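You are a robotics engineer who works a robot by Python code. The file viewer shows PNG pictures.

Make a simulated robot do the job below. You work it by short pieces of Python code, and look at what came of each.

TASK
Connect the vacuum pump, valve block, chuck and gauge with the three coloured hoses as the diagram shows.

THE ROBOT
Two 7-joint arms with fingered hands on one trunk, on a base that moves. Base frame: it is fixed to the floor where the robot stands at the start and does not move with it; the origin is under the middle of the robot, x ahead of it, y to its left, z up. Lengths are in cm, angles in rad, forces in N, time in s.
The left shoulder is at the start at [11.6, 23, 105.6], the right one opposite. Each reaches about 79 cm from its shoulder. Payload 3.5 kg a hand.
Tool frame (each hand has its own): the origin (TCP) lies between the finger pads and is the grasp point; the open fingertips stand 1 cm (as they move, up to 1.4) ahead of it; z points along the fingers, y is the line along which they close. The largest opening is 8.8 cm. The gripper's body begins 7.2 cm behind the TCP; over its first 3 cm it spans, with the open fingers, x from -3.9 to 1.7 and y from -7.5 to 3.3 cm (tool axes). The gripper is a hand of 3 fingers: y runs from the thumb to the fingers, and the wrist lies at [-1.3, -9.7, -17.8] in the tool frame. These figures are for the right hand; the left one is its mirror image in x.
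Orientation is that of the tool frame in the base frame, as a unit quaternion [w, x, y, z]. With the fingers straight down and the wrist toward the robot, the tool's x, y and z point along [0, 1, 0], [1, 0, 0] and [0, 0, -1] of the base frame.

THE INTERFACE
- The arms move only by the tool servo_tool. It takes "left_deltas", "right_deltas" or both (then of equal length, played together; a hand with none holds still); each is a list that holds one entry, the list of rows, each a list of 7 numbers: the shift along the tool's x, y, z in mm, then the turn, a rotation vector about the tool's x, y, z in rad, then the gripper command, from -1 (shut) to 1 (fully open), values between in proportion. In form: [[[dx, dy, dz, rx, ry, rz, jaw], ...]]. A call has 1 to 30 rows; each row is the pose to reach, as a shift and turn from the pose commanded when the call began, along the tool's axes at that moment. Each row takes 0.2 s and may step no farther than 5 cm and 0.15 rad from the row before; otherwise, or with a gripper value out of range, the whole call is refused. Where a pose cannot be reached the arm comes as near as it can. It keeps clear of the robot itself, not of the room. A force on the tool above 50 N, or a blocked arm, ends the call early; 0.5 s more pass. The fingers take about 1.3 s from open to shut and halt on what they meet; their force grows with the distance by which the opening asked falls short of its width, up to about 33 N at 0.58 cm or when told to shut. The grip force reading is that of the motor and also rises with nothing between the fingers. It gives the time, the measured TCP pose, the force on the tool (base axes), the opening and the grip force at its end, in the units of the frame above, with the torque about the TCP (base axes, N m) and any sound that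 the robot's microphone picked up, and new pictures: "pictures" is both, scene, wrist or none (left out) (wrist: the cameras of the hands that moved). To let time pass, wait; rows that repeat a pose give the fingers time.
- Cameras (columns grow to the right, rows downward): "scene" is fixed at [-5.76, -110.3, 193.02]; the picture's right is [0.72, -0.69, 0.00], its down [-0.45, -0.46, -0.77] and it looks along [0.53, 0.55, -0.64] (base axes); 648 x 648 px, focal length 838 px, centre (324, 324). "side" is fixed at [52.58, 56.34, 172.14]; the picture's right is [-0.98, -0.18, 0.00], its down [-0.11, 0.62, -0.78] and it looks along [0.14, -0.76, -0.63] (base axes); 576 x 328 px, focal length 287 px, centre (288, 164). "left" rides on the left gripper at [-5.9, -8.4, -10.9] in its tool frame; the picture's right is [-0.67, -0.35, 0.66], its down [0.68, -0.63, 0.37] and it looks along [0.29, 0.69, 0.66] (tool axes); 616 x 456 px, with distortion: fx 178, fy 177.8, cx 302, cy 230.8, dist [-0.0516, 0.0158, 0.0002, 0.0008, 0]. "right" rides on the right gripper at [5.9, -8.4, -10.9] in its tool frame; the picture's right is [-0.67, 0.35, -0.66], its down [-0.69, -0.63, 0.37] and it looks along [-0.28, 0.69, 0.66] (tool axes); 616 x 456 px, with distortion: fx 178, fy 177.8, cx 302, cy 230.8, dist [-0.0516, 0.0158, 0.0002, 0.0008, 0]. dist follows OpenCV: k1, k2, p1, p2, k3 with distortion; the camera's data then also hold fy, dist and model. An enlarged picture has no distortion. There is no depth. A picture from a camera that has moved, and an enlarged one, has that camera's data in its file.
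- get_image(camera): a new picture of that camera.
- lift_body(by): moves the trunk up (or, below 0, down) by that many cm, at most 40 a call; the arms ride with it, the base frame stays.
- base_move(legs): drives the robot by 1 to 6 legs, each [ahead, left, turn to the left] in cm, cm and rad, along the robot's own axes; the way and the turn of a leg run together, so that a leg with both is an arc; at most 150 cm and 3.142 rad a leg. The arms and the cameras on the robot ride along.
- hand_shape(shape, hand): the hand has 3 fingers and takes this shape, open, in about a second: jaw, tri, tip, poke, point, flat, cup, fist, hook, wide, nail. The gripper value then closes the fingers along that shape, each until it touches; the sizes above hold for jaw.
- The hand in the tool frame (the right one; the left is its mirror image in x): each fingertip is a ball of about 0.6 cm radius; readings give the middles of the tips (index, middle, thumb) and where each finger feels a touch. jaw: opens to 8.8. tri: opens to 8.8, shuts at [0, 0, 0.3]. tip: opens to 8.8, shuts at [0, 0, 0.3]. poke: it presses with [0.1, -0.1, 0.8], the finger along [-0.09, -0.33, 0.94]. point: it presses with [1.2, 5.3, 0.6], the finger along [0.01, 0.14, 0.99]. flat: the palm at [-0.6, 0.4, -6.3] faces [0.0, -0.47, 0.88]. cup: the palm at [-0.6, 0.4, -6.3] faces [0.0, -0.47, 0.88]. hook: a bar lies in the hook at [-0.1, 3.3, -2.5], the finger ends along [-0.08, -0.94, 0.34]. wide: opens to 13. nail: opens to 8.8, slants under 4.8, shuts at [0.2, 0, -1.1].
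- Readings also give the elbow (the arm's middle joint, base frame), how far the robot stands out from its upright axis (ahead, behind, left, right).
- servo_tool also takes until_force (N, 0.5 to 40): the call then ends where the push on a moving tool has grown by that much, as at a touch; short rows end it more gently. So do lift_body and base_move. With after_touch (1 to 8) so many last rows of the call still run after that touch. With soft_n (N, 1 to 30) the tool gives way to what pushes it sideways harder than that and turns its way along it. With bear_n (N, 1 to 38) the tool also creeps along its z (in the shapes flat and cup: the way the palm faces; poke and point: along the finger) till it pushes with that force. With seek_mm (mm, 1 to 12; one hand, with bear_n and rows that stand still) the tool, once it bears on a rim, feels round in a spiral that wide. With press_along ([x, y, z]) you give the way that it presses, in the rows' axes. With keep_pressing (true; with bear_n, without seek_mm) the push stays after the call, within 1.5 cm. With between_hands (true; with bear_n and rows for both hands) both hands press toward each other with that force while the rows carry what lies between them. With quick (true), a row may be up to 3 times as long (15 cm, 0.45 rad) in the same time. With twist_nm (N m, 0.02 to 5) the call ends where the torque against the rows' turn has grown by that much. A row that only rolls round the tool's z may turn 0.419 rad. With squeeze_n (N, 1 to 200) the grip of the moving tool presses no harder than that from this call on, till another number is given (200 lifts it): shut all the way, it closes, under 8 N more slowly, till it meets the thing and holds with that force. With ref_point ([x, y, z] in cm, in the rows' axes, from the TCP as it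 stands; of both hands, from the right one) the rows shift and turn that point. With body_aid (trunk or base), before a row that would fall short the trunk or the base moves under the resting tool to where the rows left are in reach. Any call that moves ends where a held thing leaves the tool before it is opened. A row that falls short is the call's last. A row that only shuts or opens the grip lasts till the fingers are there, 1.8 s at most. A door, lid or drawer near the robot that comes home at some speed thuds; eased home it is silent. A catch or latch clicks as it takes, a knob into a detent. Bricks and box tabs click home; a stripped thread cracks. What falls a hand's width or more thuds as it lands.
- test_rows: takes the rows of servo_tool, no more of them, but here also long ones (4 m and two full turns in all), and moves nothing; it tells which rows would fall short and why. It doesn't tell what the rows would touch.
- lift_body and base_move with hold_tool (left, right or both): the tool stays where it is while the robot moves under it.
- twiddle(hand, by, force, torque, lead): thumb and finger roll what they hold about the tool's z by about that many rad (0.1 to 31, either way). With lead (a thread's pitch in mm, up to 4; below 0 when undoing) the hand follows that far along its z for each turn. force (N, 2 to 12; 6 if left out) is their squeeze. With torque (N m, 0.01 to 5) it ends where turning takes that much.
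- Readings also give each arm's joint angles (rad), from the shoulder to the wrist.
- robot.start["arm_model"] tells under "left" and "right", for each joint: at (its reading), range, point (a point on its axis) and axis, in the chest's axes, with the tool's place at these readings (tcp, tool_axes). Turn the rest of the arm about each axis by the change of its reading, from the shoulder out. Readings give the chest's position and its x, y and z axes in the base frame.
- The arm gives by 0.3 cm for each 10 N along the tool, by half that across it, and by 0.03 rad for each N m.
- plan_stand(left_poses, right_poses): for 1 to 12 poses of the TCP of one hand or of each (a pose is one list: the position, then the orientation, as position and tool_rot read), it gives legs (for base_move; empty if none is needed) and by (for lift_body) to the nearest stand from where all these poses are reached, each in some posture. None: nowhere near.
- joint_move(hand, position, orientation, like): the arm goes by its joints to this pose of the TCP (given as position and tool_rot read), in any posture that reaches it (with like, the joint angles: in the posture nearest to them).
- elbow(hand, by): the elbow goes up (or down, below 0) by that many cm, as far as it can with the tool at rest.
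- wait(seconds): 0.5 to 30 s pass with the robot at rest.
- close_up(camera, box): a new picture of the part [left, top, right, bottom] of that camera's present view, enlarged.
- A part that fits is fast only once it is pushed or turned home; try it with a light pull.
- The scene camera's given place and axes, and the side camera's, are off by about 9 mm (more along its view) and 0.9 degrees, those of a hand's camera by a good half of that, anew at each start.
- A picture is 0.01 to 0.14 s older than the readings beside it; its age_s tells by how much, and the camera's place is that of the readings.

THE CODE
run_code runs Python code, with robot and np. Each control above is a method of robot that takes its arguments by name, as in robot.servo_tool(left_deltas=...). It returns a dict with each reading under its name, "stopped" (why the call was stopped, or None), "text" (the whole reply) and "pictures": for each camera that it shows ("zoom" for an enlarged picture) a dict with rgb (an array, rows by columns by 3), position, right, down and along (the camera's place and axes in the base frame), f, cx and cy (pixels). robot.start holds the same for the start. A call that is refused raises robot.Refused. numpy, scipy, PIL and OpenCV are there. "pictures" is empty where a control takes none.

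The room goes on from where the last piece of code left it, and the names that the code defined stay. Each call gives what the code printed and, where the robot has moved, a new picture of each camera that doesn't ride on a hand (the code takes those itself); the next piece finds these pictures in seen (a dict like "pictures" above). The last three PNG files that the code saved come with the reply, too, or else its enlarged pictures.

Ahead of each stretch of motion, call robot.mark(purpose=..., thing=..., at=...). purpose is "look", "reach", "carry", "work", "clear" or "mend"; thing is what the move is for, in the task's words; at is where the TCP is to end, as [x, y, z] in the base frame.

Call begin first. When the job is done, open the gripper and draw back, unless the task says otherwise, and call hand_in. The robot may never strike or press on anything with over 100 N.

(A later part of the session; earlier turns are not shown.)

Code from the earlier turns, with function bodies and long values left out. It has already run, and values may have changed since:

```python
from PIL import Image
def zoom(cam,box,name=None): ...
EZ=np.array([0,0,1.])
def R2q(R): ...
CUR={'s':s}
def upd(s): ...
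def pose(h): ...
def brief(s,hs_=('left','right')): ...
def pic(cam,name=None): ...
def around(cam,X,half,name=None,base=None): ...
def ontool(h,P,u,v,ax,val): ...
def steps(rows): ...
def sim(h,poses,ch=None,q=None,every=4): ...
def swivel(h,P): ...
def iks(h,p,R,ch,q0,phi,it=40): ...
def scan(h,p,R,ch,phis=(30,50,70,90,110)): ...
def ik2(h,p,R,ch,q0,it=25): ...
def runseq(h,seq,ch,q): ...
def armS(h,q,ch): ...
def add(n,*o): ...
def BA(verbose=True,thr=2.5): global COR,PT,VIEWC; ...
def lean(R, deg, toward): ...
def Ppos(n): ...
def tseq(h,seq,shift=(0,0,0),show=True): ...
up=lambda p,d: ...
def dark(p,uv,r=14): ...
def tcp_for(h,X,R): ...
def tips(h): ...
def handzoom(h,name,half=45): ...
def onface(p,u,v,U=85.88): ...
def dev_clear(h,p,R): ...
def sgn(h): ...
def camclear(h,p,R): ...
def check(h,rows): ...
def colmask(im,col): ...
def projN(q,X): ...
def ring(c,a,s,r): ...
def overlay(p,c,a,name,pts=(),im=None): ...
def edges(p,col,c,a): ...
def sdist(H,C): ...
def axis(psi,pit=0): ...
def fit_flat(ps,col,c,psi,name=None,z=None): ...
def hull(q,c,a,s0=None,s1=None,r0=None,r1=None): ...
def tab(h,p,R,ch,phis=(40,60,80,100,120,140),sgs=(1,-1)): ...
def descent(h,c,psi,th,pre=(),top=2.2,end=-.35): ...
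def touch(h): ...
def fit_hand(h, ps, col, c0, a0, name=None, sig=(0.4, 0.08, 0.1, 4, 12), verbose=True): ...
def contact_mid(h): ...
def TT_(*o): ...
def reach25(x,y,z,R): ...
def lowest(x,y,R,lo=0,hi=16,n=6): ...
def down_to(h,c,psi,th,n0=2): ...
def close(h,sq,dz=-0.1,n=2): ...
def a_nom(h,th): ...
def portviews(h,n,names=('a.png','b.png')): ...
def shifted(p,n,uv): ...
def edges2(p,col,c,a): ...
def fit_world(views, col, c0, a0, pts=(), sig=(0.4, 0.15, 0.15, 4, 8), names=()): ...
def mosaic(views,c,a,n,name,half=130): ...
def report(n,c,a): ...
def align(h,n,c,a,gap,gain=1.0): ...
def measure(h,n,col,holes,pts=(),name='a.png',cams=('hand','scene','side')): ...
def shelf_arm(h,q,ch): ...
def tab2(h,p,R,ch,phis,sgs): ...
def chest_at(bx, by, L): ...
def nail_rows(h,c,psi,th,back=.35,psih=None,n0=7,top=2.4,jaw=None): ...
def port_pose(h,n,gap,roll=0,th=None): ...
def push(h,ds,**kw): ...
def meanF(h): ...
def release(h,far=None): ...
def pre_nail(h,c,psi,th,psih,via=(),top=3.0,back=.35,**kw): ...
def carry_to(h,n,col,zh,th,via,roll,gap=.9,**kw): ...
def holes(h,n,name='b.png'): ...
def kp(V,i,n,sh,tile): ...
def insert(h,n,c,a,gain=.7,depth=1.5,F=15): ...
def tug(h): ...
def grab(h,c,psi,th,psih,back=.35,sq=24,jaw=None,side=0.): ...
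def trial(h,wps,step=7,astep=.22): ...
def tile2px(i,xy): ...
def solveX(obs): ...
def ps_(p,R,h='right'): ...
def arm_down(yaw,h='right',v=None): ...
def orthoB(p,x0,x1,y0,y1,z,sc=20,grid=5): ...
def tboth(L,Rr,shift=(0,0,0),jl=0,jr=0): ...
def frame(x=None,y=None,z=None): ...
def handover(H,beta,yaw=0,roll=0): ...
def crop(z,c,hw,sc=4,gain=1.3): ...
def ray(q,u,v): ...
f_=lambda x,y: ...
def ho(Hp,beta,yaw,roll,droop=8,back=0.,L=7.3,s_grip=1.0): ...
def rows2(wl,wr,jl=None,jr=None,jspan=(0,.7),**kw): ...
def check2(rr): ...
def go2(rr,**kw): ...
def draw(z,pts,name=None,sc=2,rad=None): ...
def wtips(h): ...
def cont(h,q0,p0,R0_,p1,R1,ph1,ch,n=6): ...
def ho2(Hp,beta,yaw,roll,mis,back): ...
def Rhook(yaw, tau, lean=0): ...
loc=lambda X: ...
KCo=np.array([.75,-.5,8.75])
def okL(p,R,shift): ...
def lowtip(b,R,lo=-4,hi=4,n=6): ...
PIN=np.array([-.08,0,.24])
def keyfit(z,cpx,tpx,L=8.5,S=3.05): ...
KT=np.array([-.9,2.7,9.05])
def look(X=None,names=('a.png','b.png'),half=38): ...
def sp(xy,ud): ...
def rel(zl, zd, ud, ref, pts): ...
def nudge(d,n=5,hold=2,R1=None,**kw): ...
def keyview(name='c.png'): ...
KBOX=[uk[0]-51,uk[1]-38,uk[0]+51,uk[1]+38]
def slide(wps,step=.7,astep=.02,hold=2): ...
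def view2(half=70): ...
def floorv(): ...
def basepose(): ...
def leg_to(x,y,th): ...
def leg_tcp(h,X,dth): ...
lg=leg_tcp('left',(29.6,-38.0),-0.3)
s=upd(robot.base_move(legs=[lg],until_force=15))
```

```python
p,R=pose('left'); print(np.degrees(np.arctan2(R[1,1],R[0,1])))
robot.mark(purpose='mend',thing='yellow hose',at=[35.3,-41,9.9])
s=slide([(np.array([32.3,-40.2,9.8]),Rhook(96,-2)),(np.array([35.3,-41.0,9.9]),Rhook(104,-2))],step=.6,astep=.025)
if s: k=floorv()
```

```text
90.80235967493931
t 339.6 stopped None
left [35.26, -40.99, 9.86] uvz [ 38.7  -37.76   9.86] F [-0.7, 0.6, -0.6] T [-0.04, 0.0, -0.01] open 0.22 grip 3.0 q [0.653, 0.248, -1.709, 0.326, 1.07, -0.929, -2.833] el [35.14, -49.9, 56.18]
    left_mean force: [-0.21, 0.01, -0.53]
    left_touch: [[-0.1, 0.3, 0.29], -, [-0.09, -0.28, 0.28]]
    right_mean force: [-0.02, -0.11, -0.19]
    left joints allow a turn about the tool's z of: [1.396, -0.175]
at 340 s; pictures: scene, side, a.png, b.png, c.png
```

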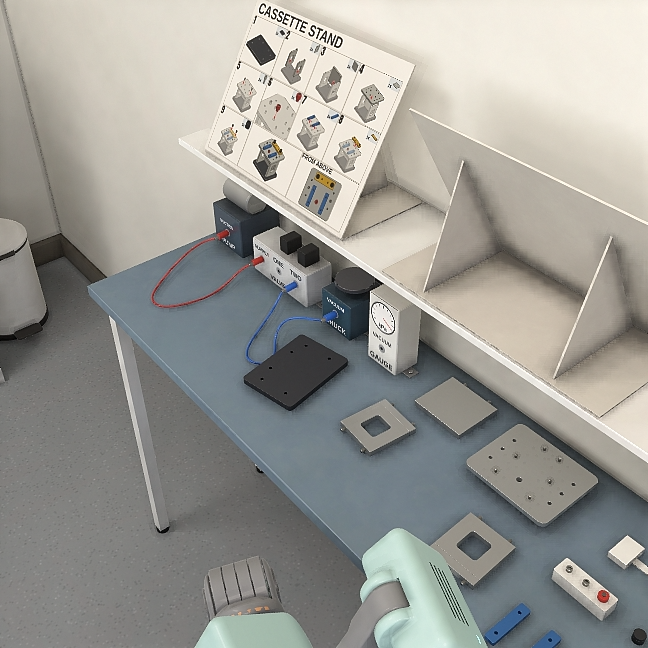

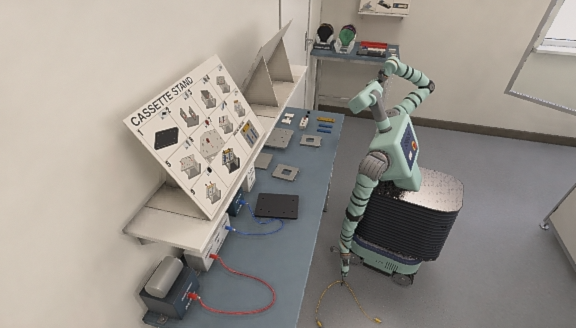

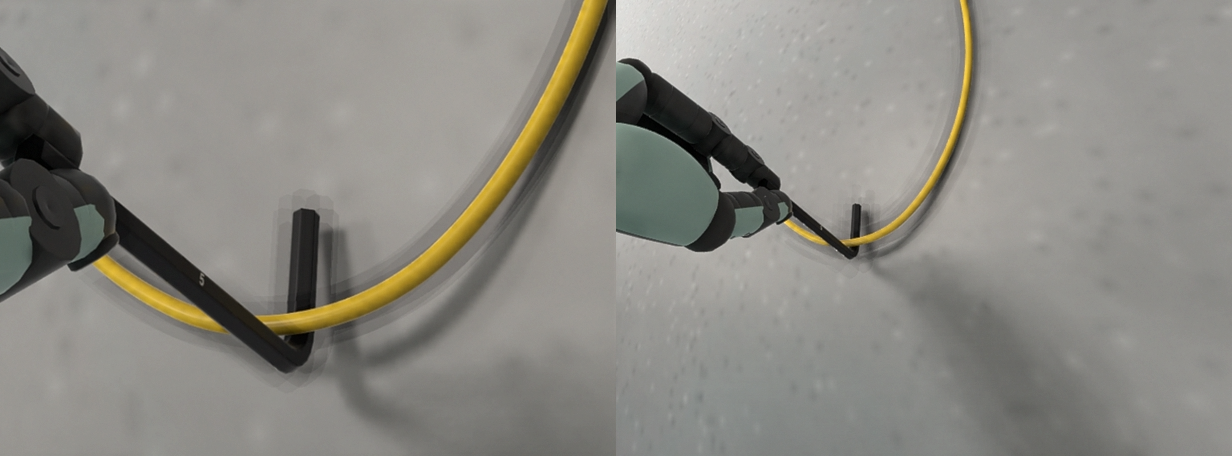

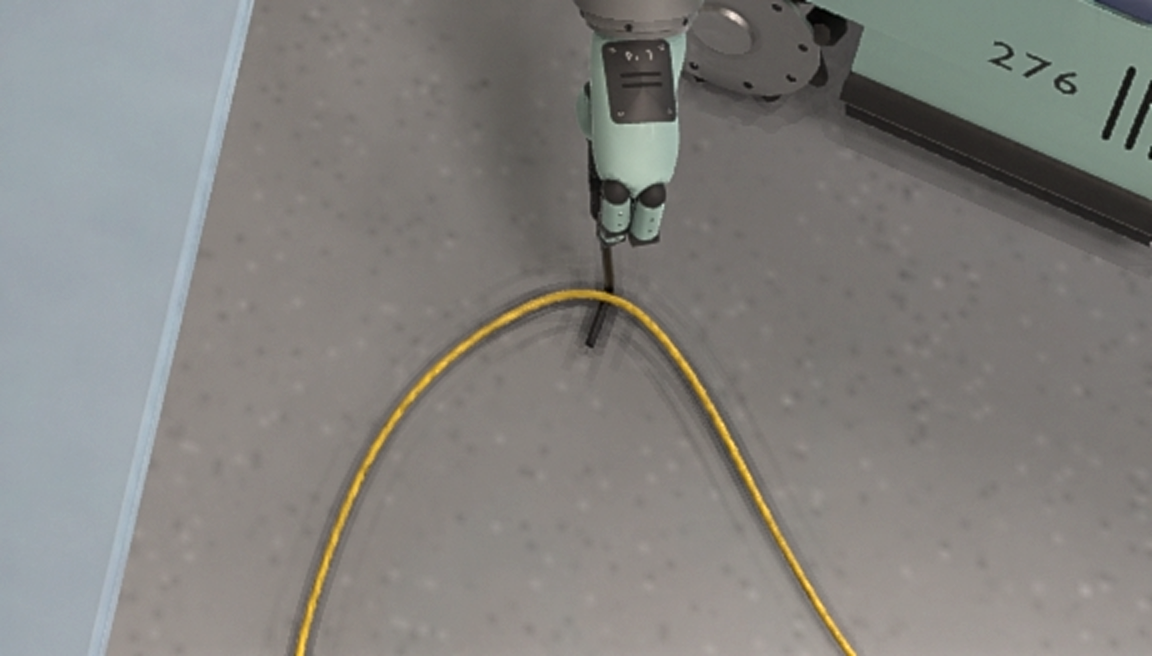

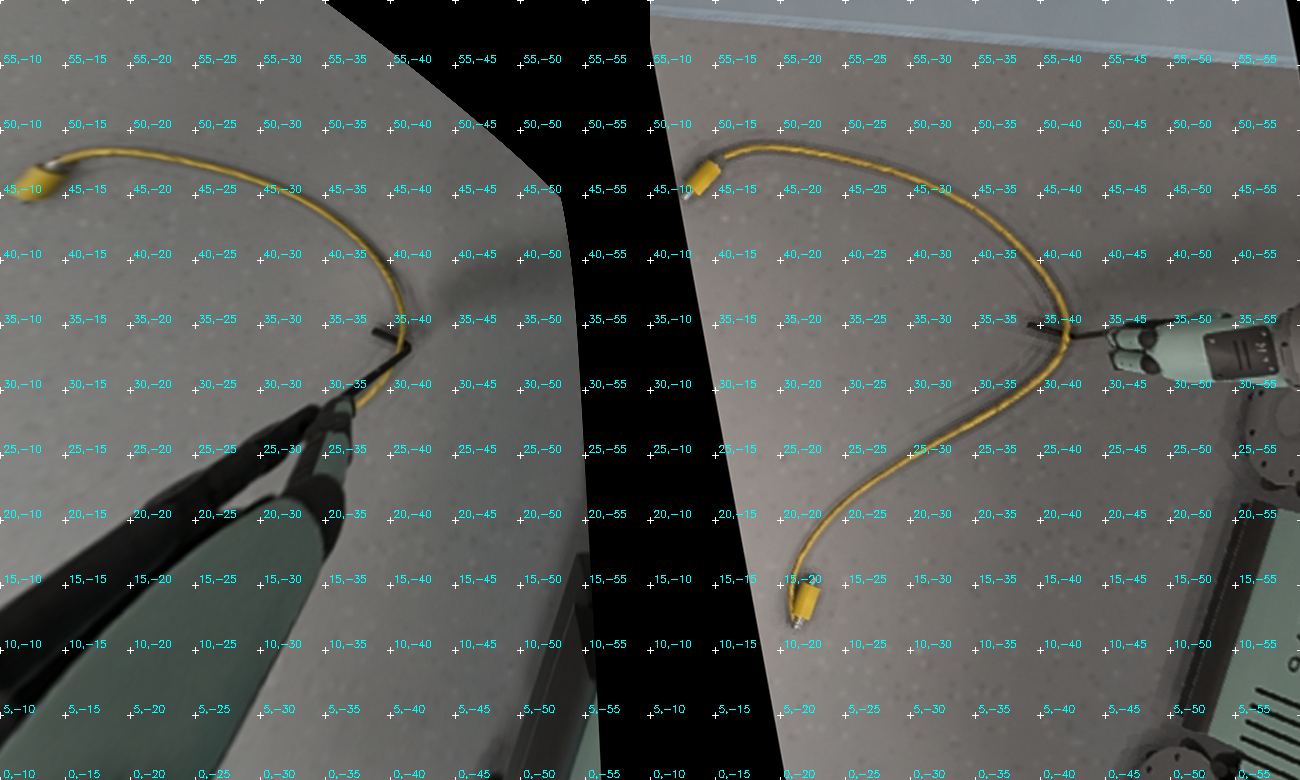

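```python
robot.mark(purpose='mend',thing='yellow hose',at=[32,-27,26])
s=slide([(np.array([35.0,-39.3,13]),Rhook(112,-8)),(np.array([34,-34.5,19]),Rhook(122,-12)),(np.array([32,-27,26]),Rhook(128,-12))],step=1.0,astep=.035)
if s:
    k,zw,zd=view2(); p,R=pose('left'); draw(around('side',p-EZ*18,45),[],'c.png',2)
```

```text
t 345.3 stopped None
left [31.99, -27.08, 26.09] uvz [ 34.23 -24.19  26.09] F [0.0, 0.5, 0.0] T [-0.01, -0.02, -0.01] open 0.23 grip 3.6 q [0.651, 1.098, -1.695, 1.491, 1.262, -1.232, -2.311] el [44.19, -30.45, 68.67]
    left_mean force: [-0.24, -0.02, -0.03]
    left_touch: [[-0.15, 0.34, 0.33], -, [-0.17, -0.22, 0.29]]
    right_mean force: [0.05, -0.29, -0.79]
    left joints allow a turn about the tool's z of: [2.793, -4.712]
at 345 s; pictures: scene, side, a.png, b.png, c.png
```

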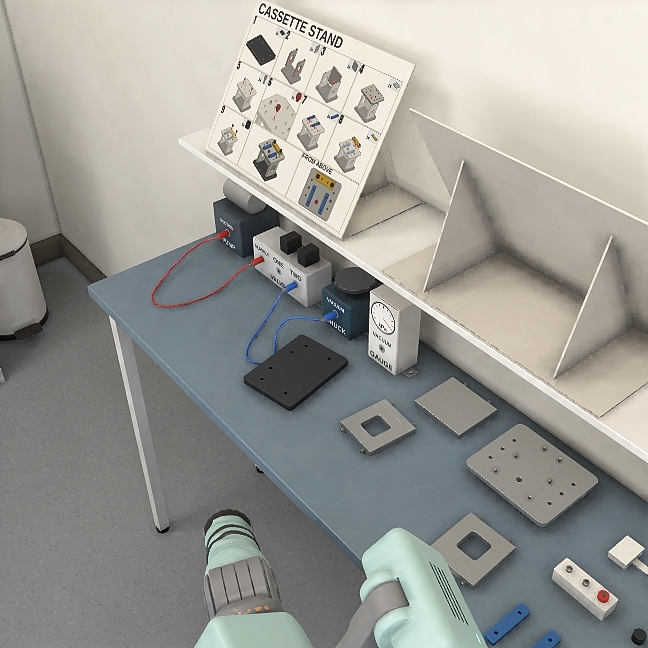

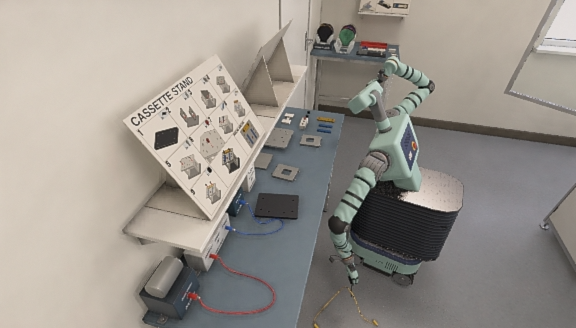

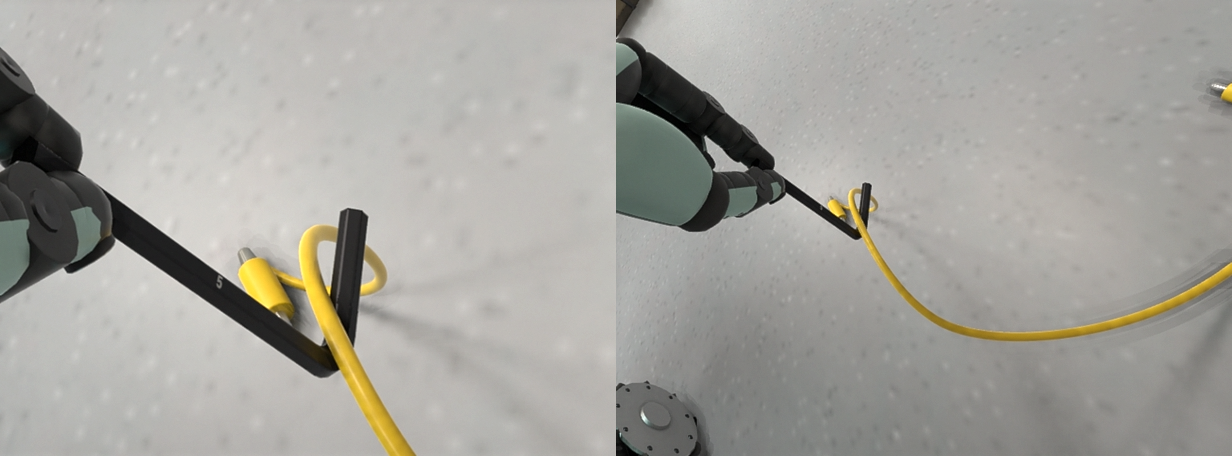

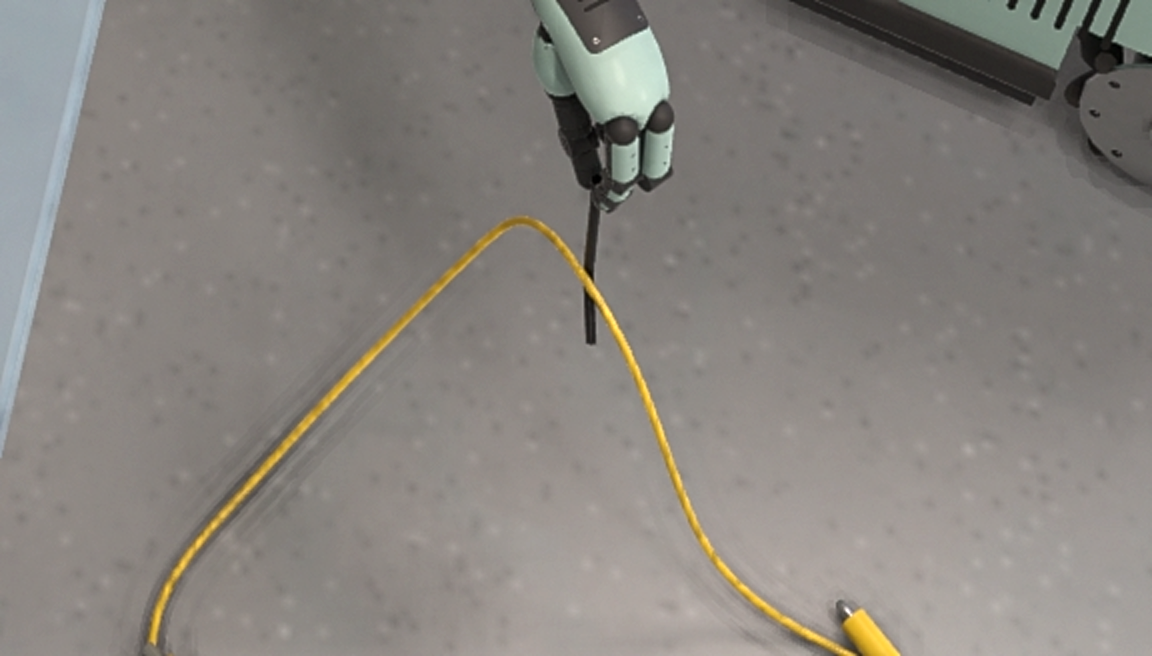

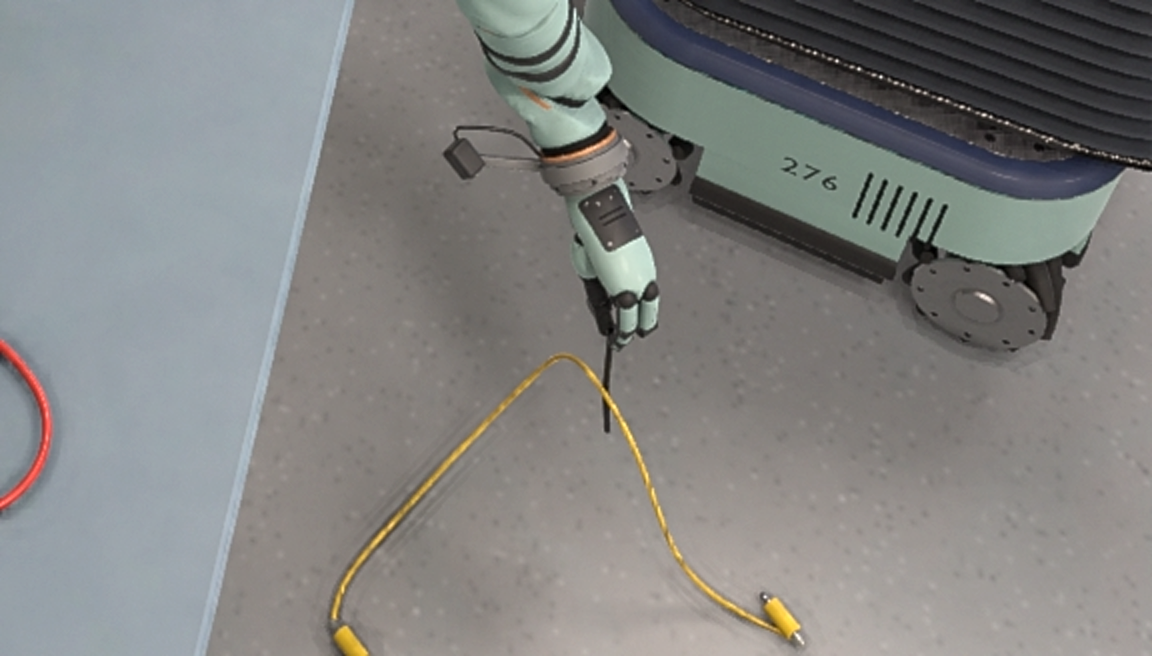

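```python
robot.mark(purpose='mend',thing='yellow hose',at=[29.5,-23,36])
s=slide([(np.array([31,-25.5,31]),Rhook(120,-14)),(np.array([29.5,-23,36]),Rhook(120,-14))],step=.9,astep=.035)
if s:
    k,zw,zd=view2(); p,R=pose('left'); draw(around('side',p-EZ*22,50),[],'c.png',2)
```

```text
t 348.9 stopped None
left [29.43, -22.82, 36.0] uvz [ 31.31 -20.17  36.  ] F [-0.5, 0.3, 0.4] T [0.02, 0.0, 0.0] open 0.26 grip 3.0 q [0.62, 1.384, -1.778, 1.897, 1.072, -1.361, -2.15] el [44.61, -26.35, 76.5]
    left_mean force: [0.04, 0.05, -0.06]
    left_touch: [[-0.03, 0.26, 0.28], -, [-0.09, -0.15, 0.28]]
    right_mean force: [-0.09, -0.02, 0.09]
    left joints allow a turn about the tool's z of: [2.618, -5.236]
at 355 s; pictures: scene, side, a.png, b.png, c.png
```

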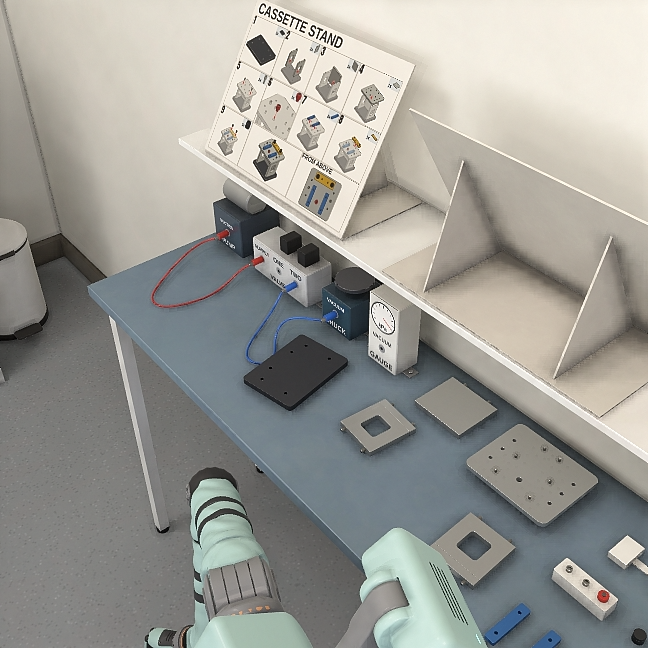

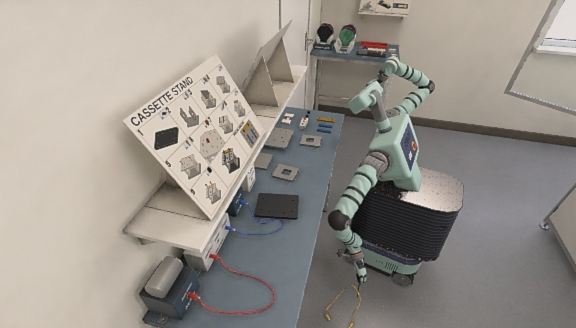

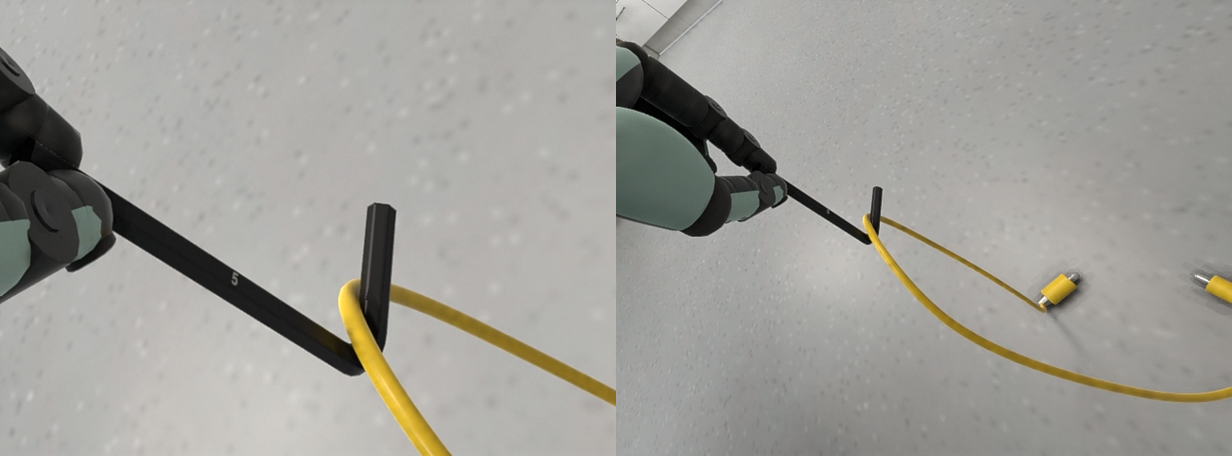

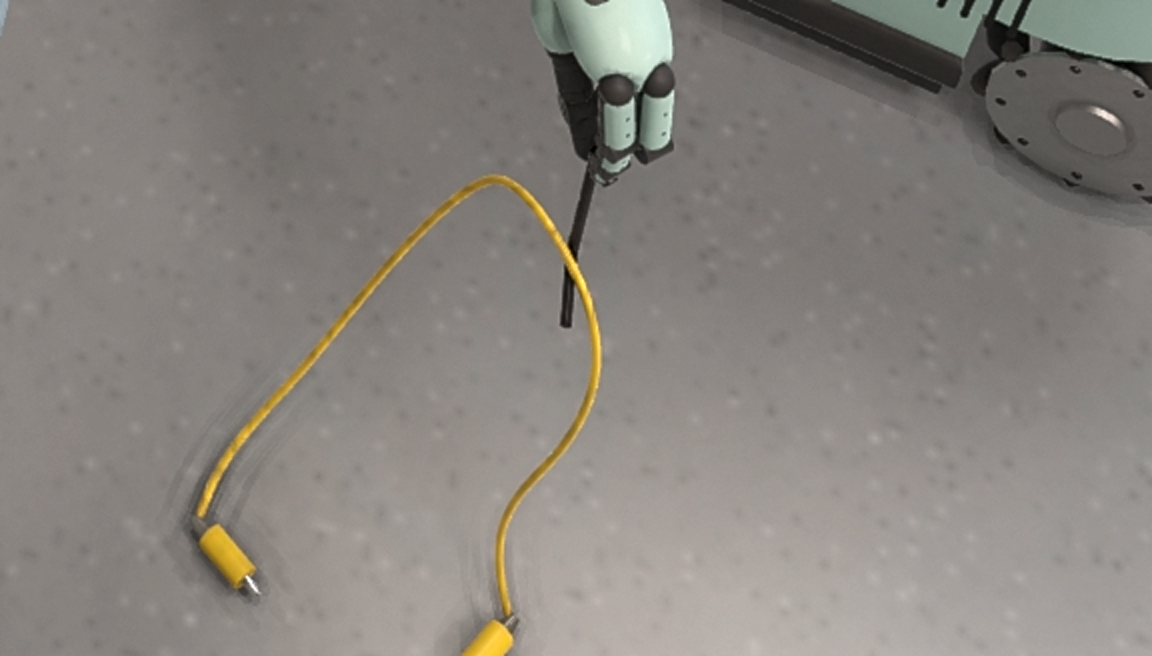

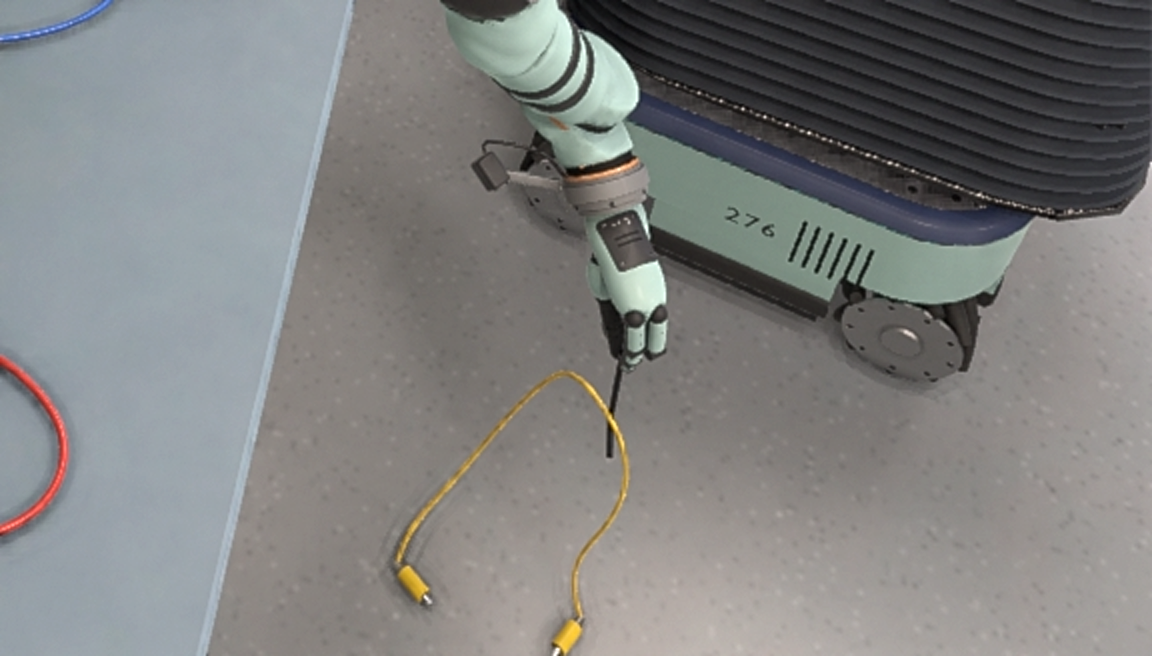

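```python
ps=around('side',np.array([32,-18,0]),36); pl=pic('left')
Image.fromarray(np.hstack([orthoB(pl,10,55,-40,0,0.6,sc=15),orthoB(ps,10,55,-40,0,0.6,sc=15)])).save('c.png')
k=zoom('left',KBOX); draw(k,[],'a.png',2)
print(KBOX,PIN,KCo,KT)
```

```text
[np.float64(293.3380364470177), np.float64(234.82645038183335), np.float64(395.3380364470177), np.float64(310.82645038183335)] [-0.08  0.    0.24] [ 0.75 -0.5   8.75] [-0.9   2.7   9.05]
at 355 s; pictures: c.png, a.png
```

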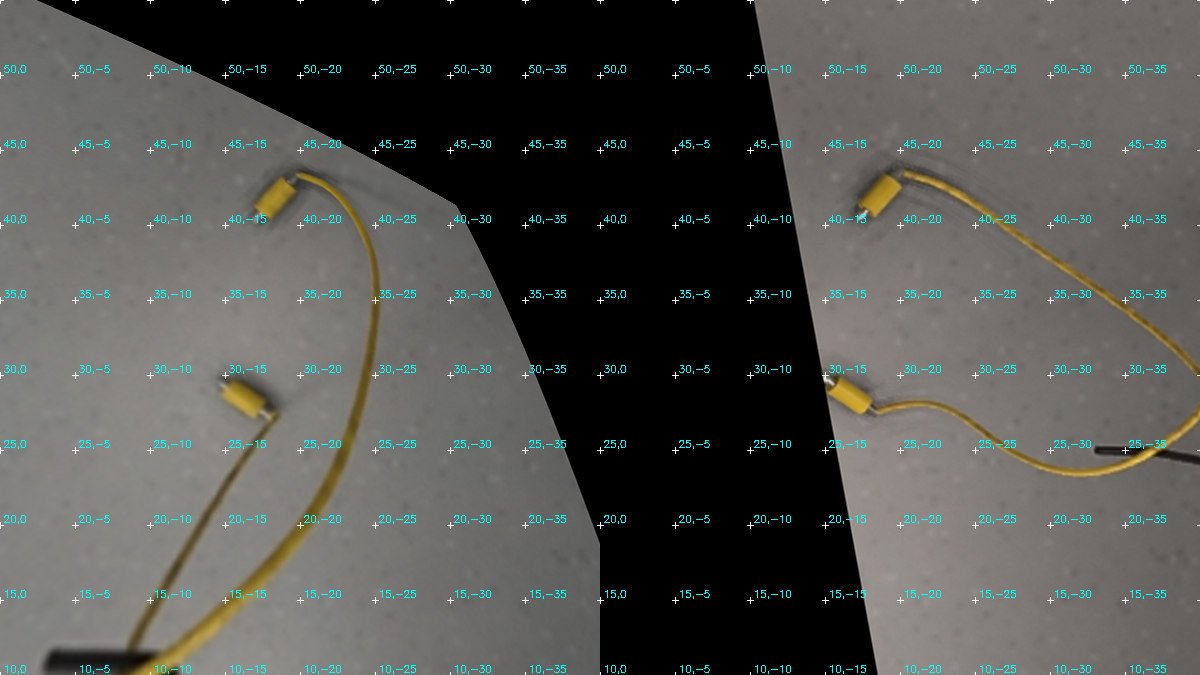

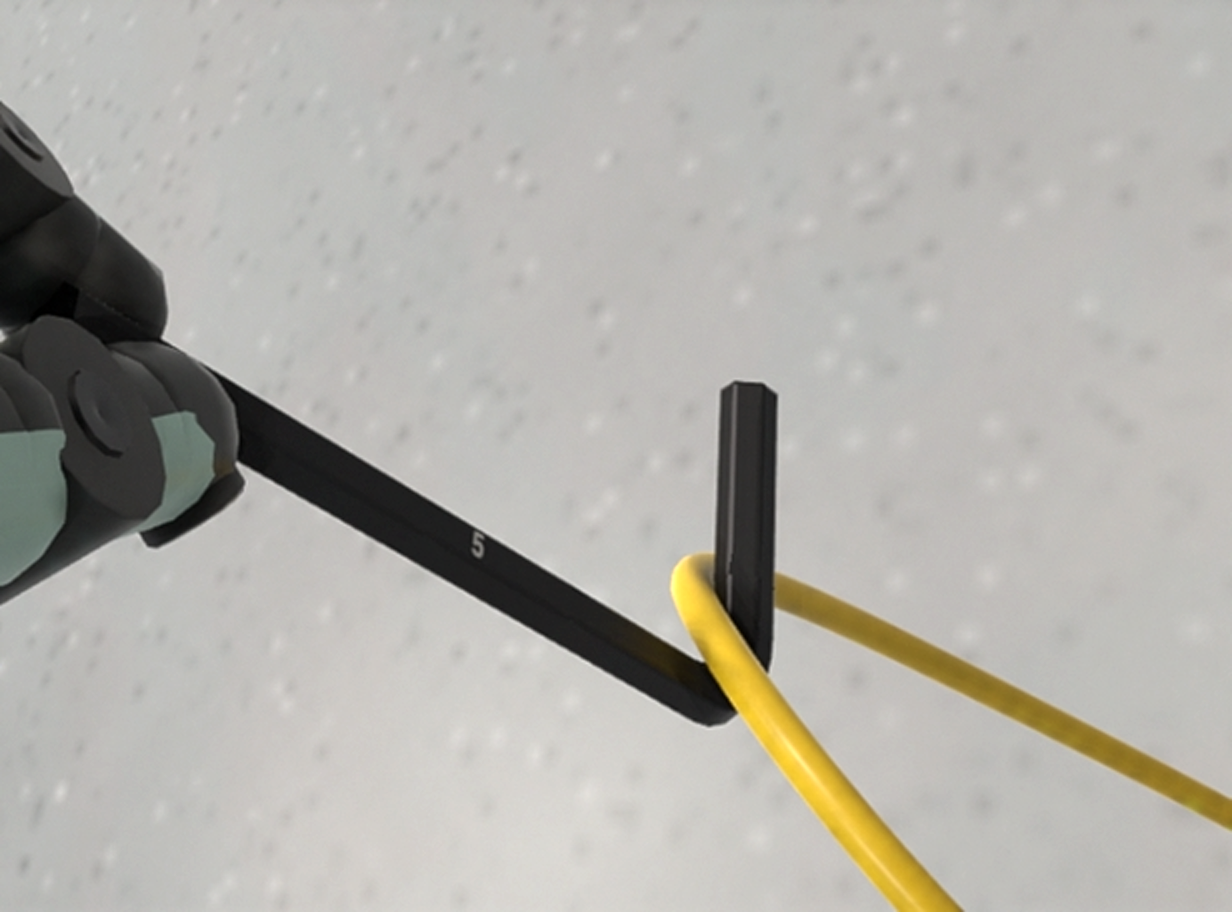

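```python
from scipy import ndimage as ndi
def ymask(rgb):
    a=rgb.astype(float); return ((a[...,0]+a[...,1])/2-a[...,2])/(a.sum(-1)/3+25)
def projN(q,X):
    d=X-q['position']; w_=d@q['along']; x=d@q['right']/w_; y=d@q['down']/w_
    if q.get('dist') is not None:
        k1,k2,p1_,p2_,k3=q['dist']; r2=x*x+y*y; sx=1+k1*r2+k2*r2*r2; x,y=x*sx+2*p1_*x*y+p2_*(r2+2*x*x),y*sx+p1_*(r2+2*y*y)+2*p2_*x*y
    return np.stack([q['f']*x+q['cx'],q.get('fy',q['f'])*y+q['cy']],-1),w_
p,R=pose('left')
C,Tp=keyfit(k,(735/2,700/2),(750/2,395/2))
zs=around('side',C-EZ*8,28); zl=zoom('left',[290,200,590,422])
draw(zs,[C,Tp,p],'a.png',2,rad=.3); draw(zl,[],'b.png',2)
```

```text
corner [ 29.   -22.3   27.29] [ 0.09 -1.53  8.6 ] tip [ 29.22 -19.26  27.44] [-1.63  0.95  9.08] legs angle 90 leg [0.07 1.   0.05]
at 355 s; pictures: a.png, b.png
```

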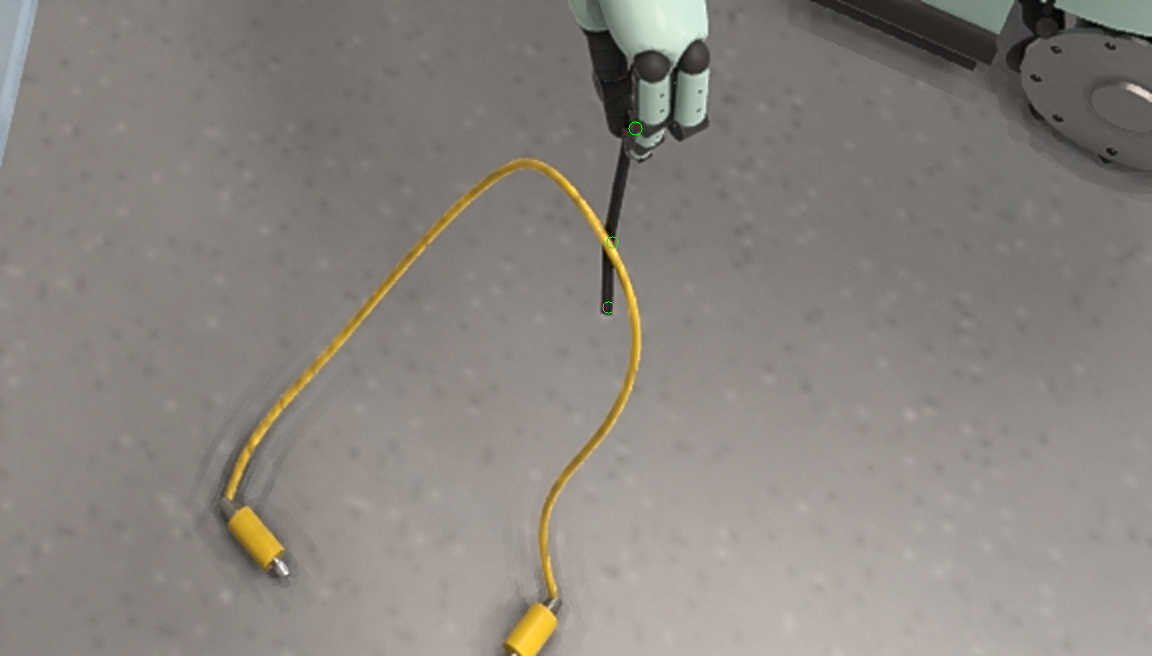

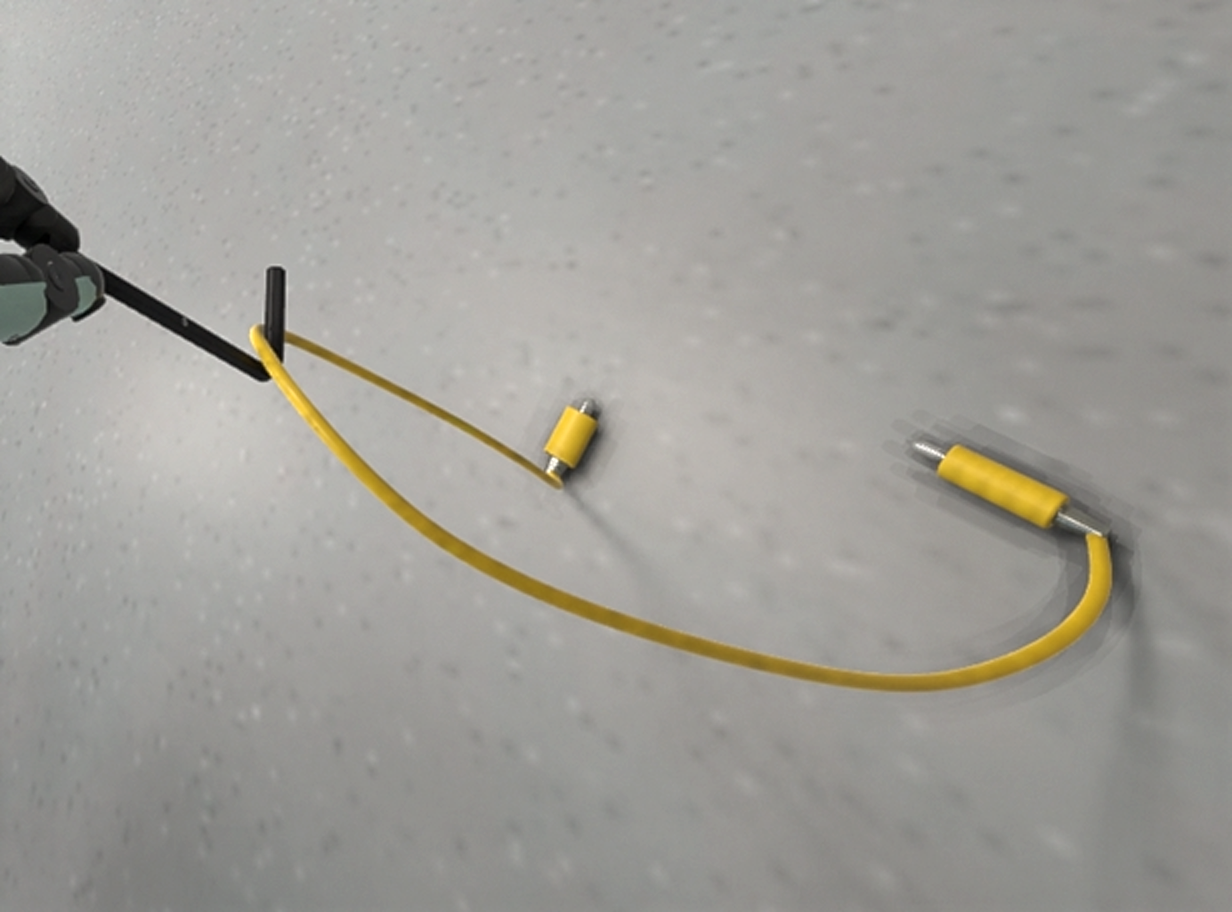

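```python
robot.mark(purpose='mend',thing='yellow hose',at=[29.5,-21.5,40])
s=slide([(np.array([29.5,-21.5,40]),Rhook(95,-20))],step=.7,astep=.035)
def hang():
    p,R=pose('left'); k=zoom('left',KBOX); zl=zoom('left',[290,200,590,422])
    Image.fromarray(np.hstack([draw(k,[],None,1),draw(zl,[],None,1)])).save('a.png')
    b=pic('side'); d=(p-b['position'])@b['along']; draw(around('side',p-EZ*24,min(160,max(32,287*19/d)),base=b),[],'b.png',2); return k
if s: k=hang()
```

```text
t 358.2 stopped None
left [29.57, -21.74, 39.84] uvz [ 31.35 -19.08  39.84] F [0.1, 0.1, -0.2] T [-0.02, 0.0, 0.0] open 0.01 grip 2.7 q [0.574, 1.361, -1.883, 2.032, 0.901, -1.838, -1.951] el [43.82, -26.06, 75.94]
    left_mean force: [-0.01, -0.04, -0.27]
    left_touch: [[-0.07, 0.28, 0.34], -, [-0.1, -0.29, 0.52]]
    right_mean force: [0.26, 0.01, 0.47]
    left joints allow a turn about the tool's z of: [1.92, -2.269]
at 363 s; pictures: scene, side, a.png, b.png
```

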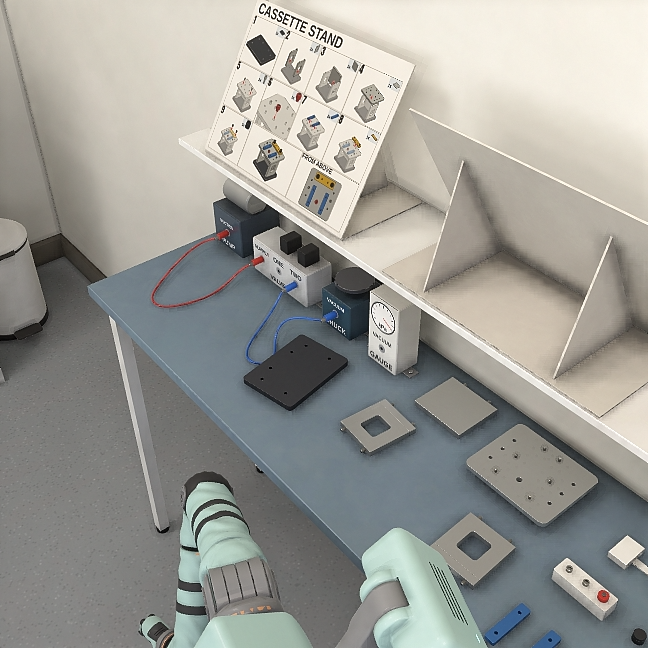

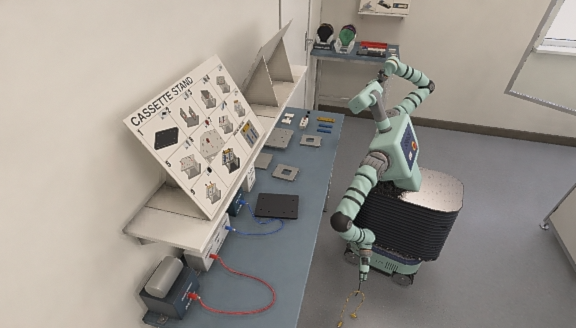

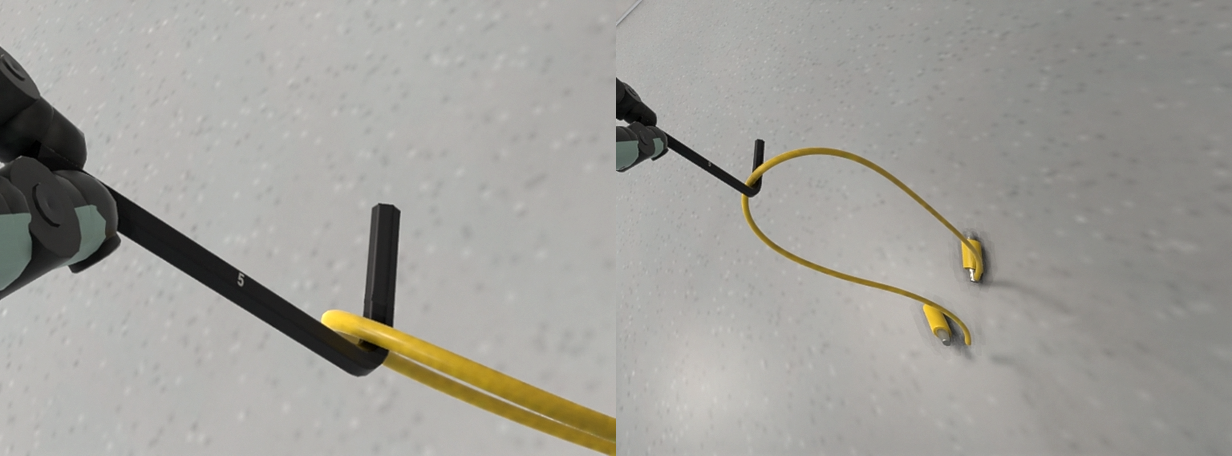

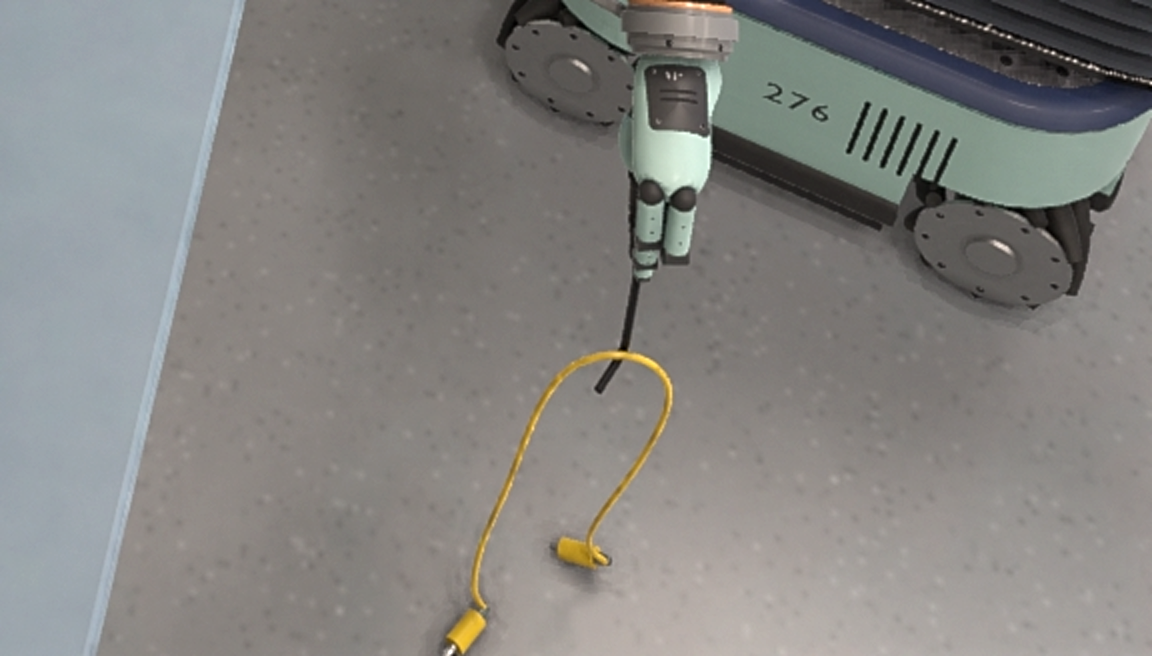

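```python
print(CUR['s']['left_fingertips'])
ims=[];ts=[]
for i in range(6):
    r=robot.close_up(camera='left',box=[290,200,590,422]); ims.append(r['pictures']['zoom']['rgb']); ts.append(r.get('time'))
print(ts); 
Image.fromarray(np.vstack([np.hstack(ims[:3]),np.hstack(ims[3:])])).save('a.png')
p,R=pose('left'); z1=around('left',p,16); z2=around('side',p,9); draw(z1,[],'b.png',2); draw(z2,[],'c.png',2)
print(r['text'])
```

```text
[[-0.06, 0.64, 0.43], [0.71, -0.3, -4.51], [-0.07, -0.69, 0.26]]
[None, None, None, None, None, None]
1.97 times; it has an f, cx and cy of its own
at 363 s; pictures: a.png, b.png, c.png
```

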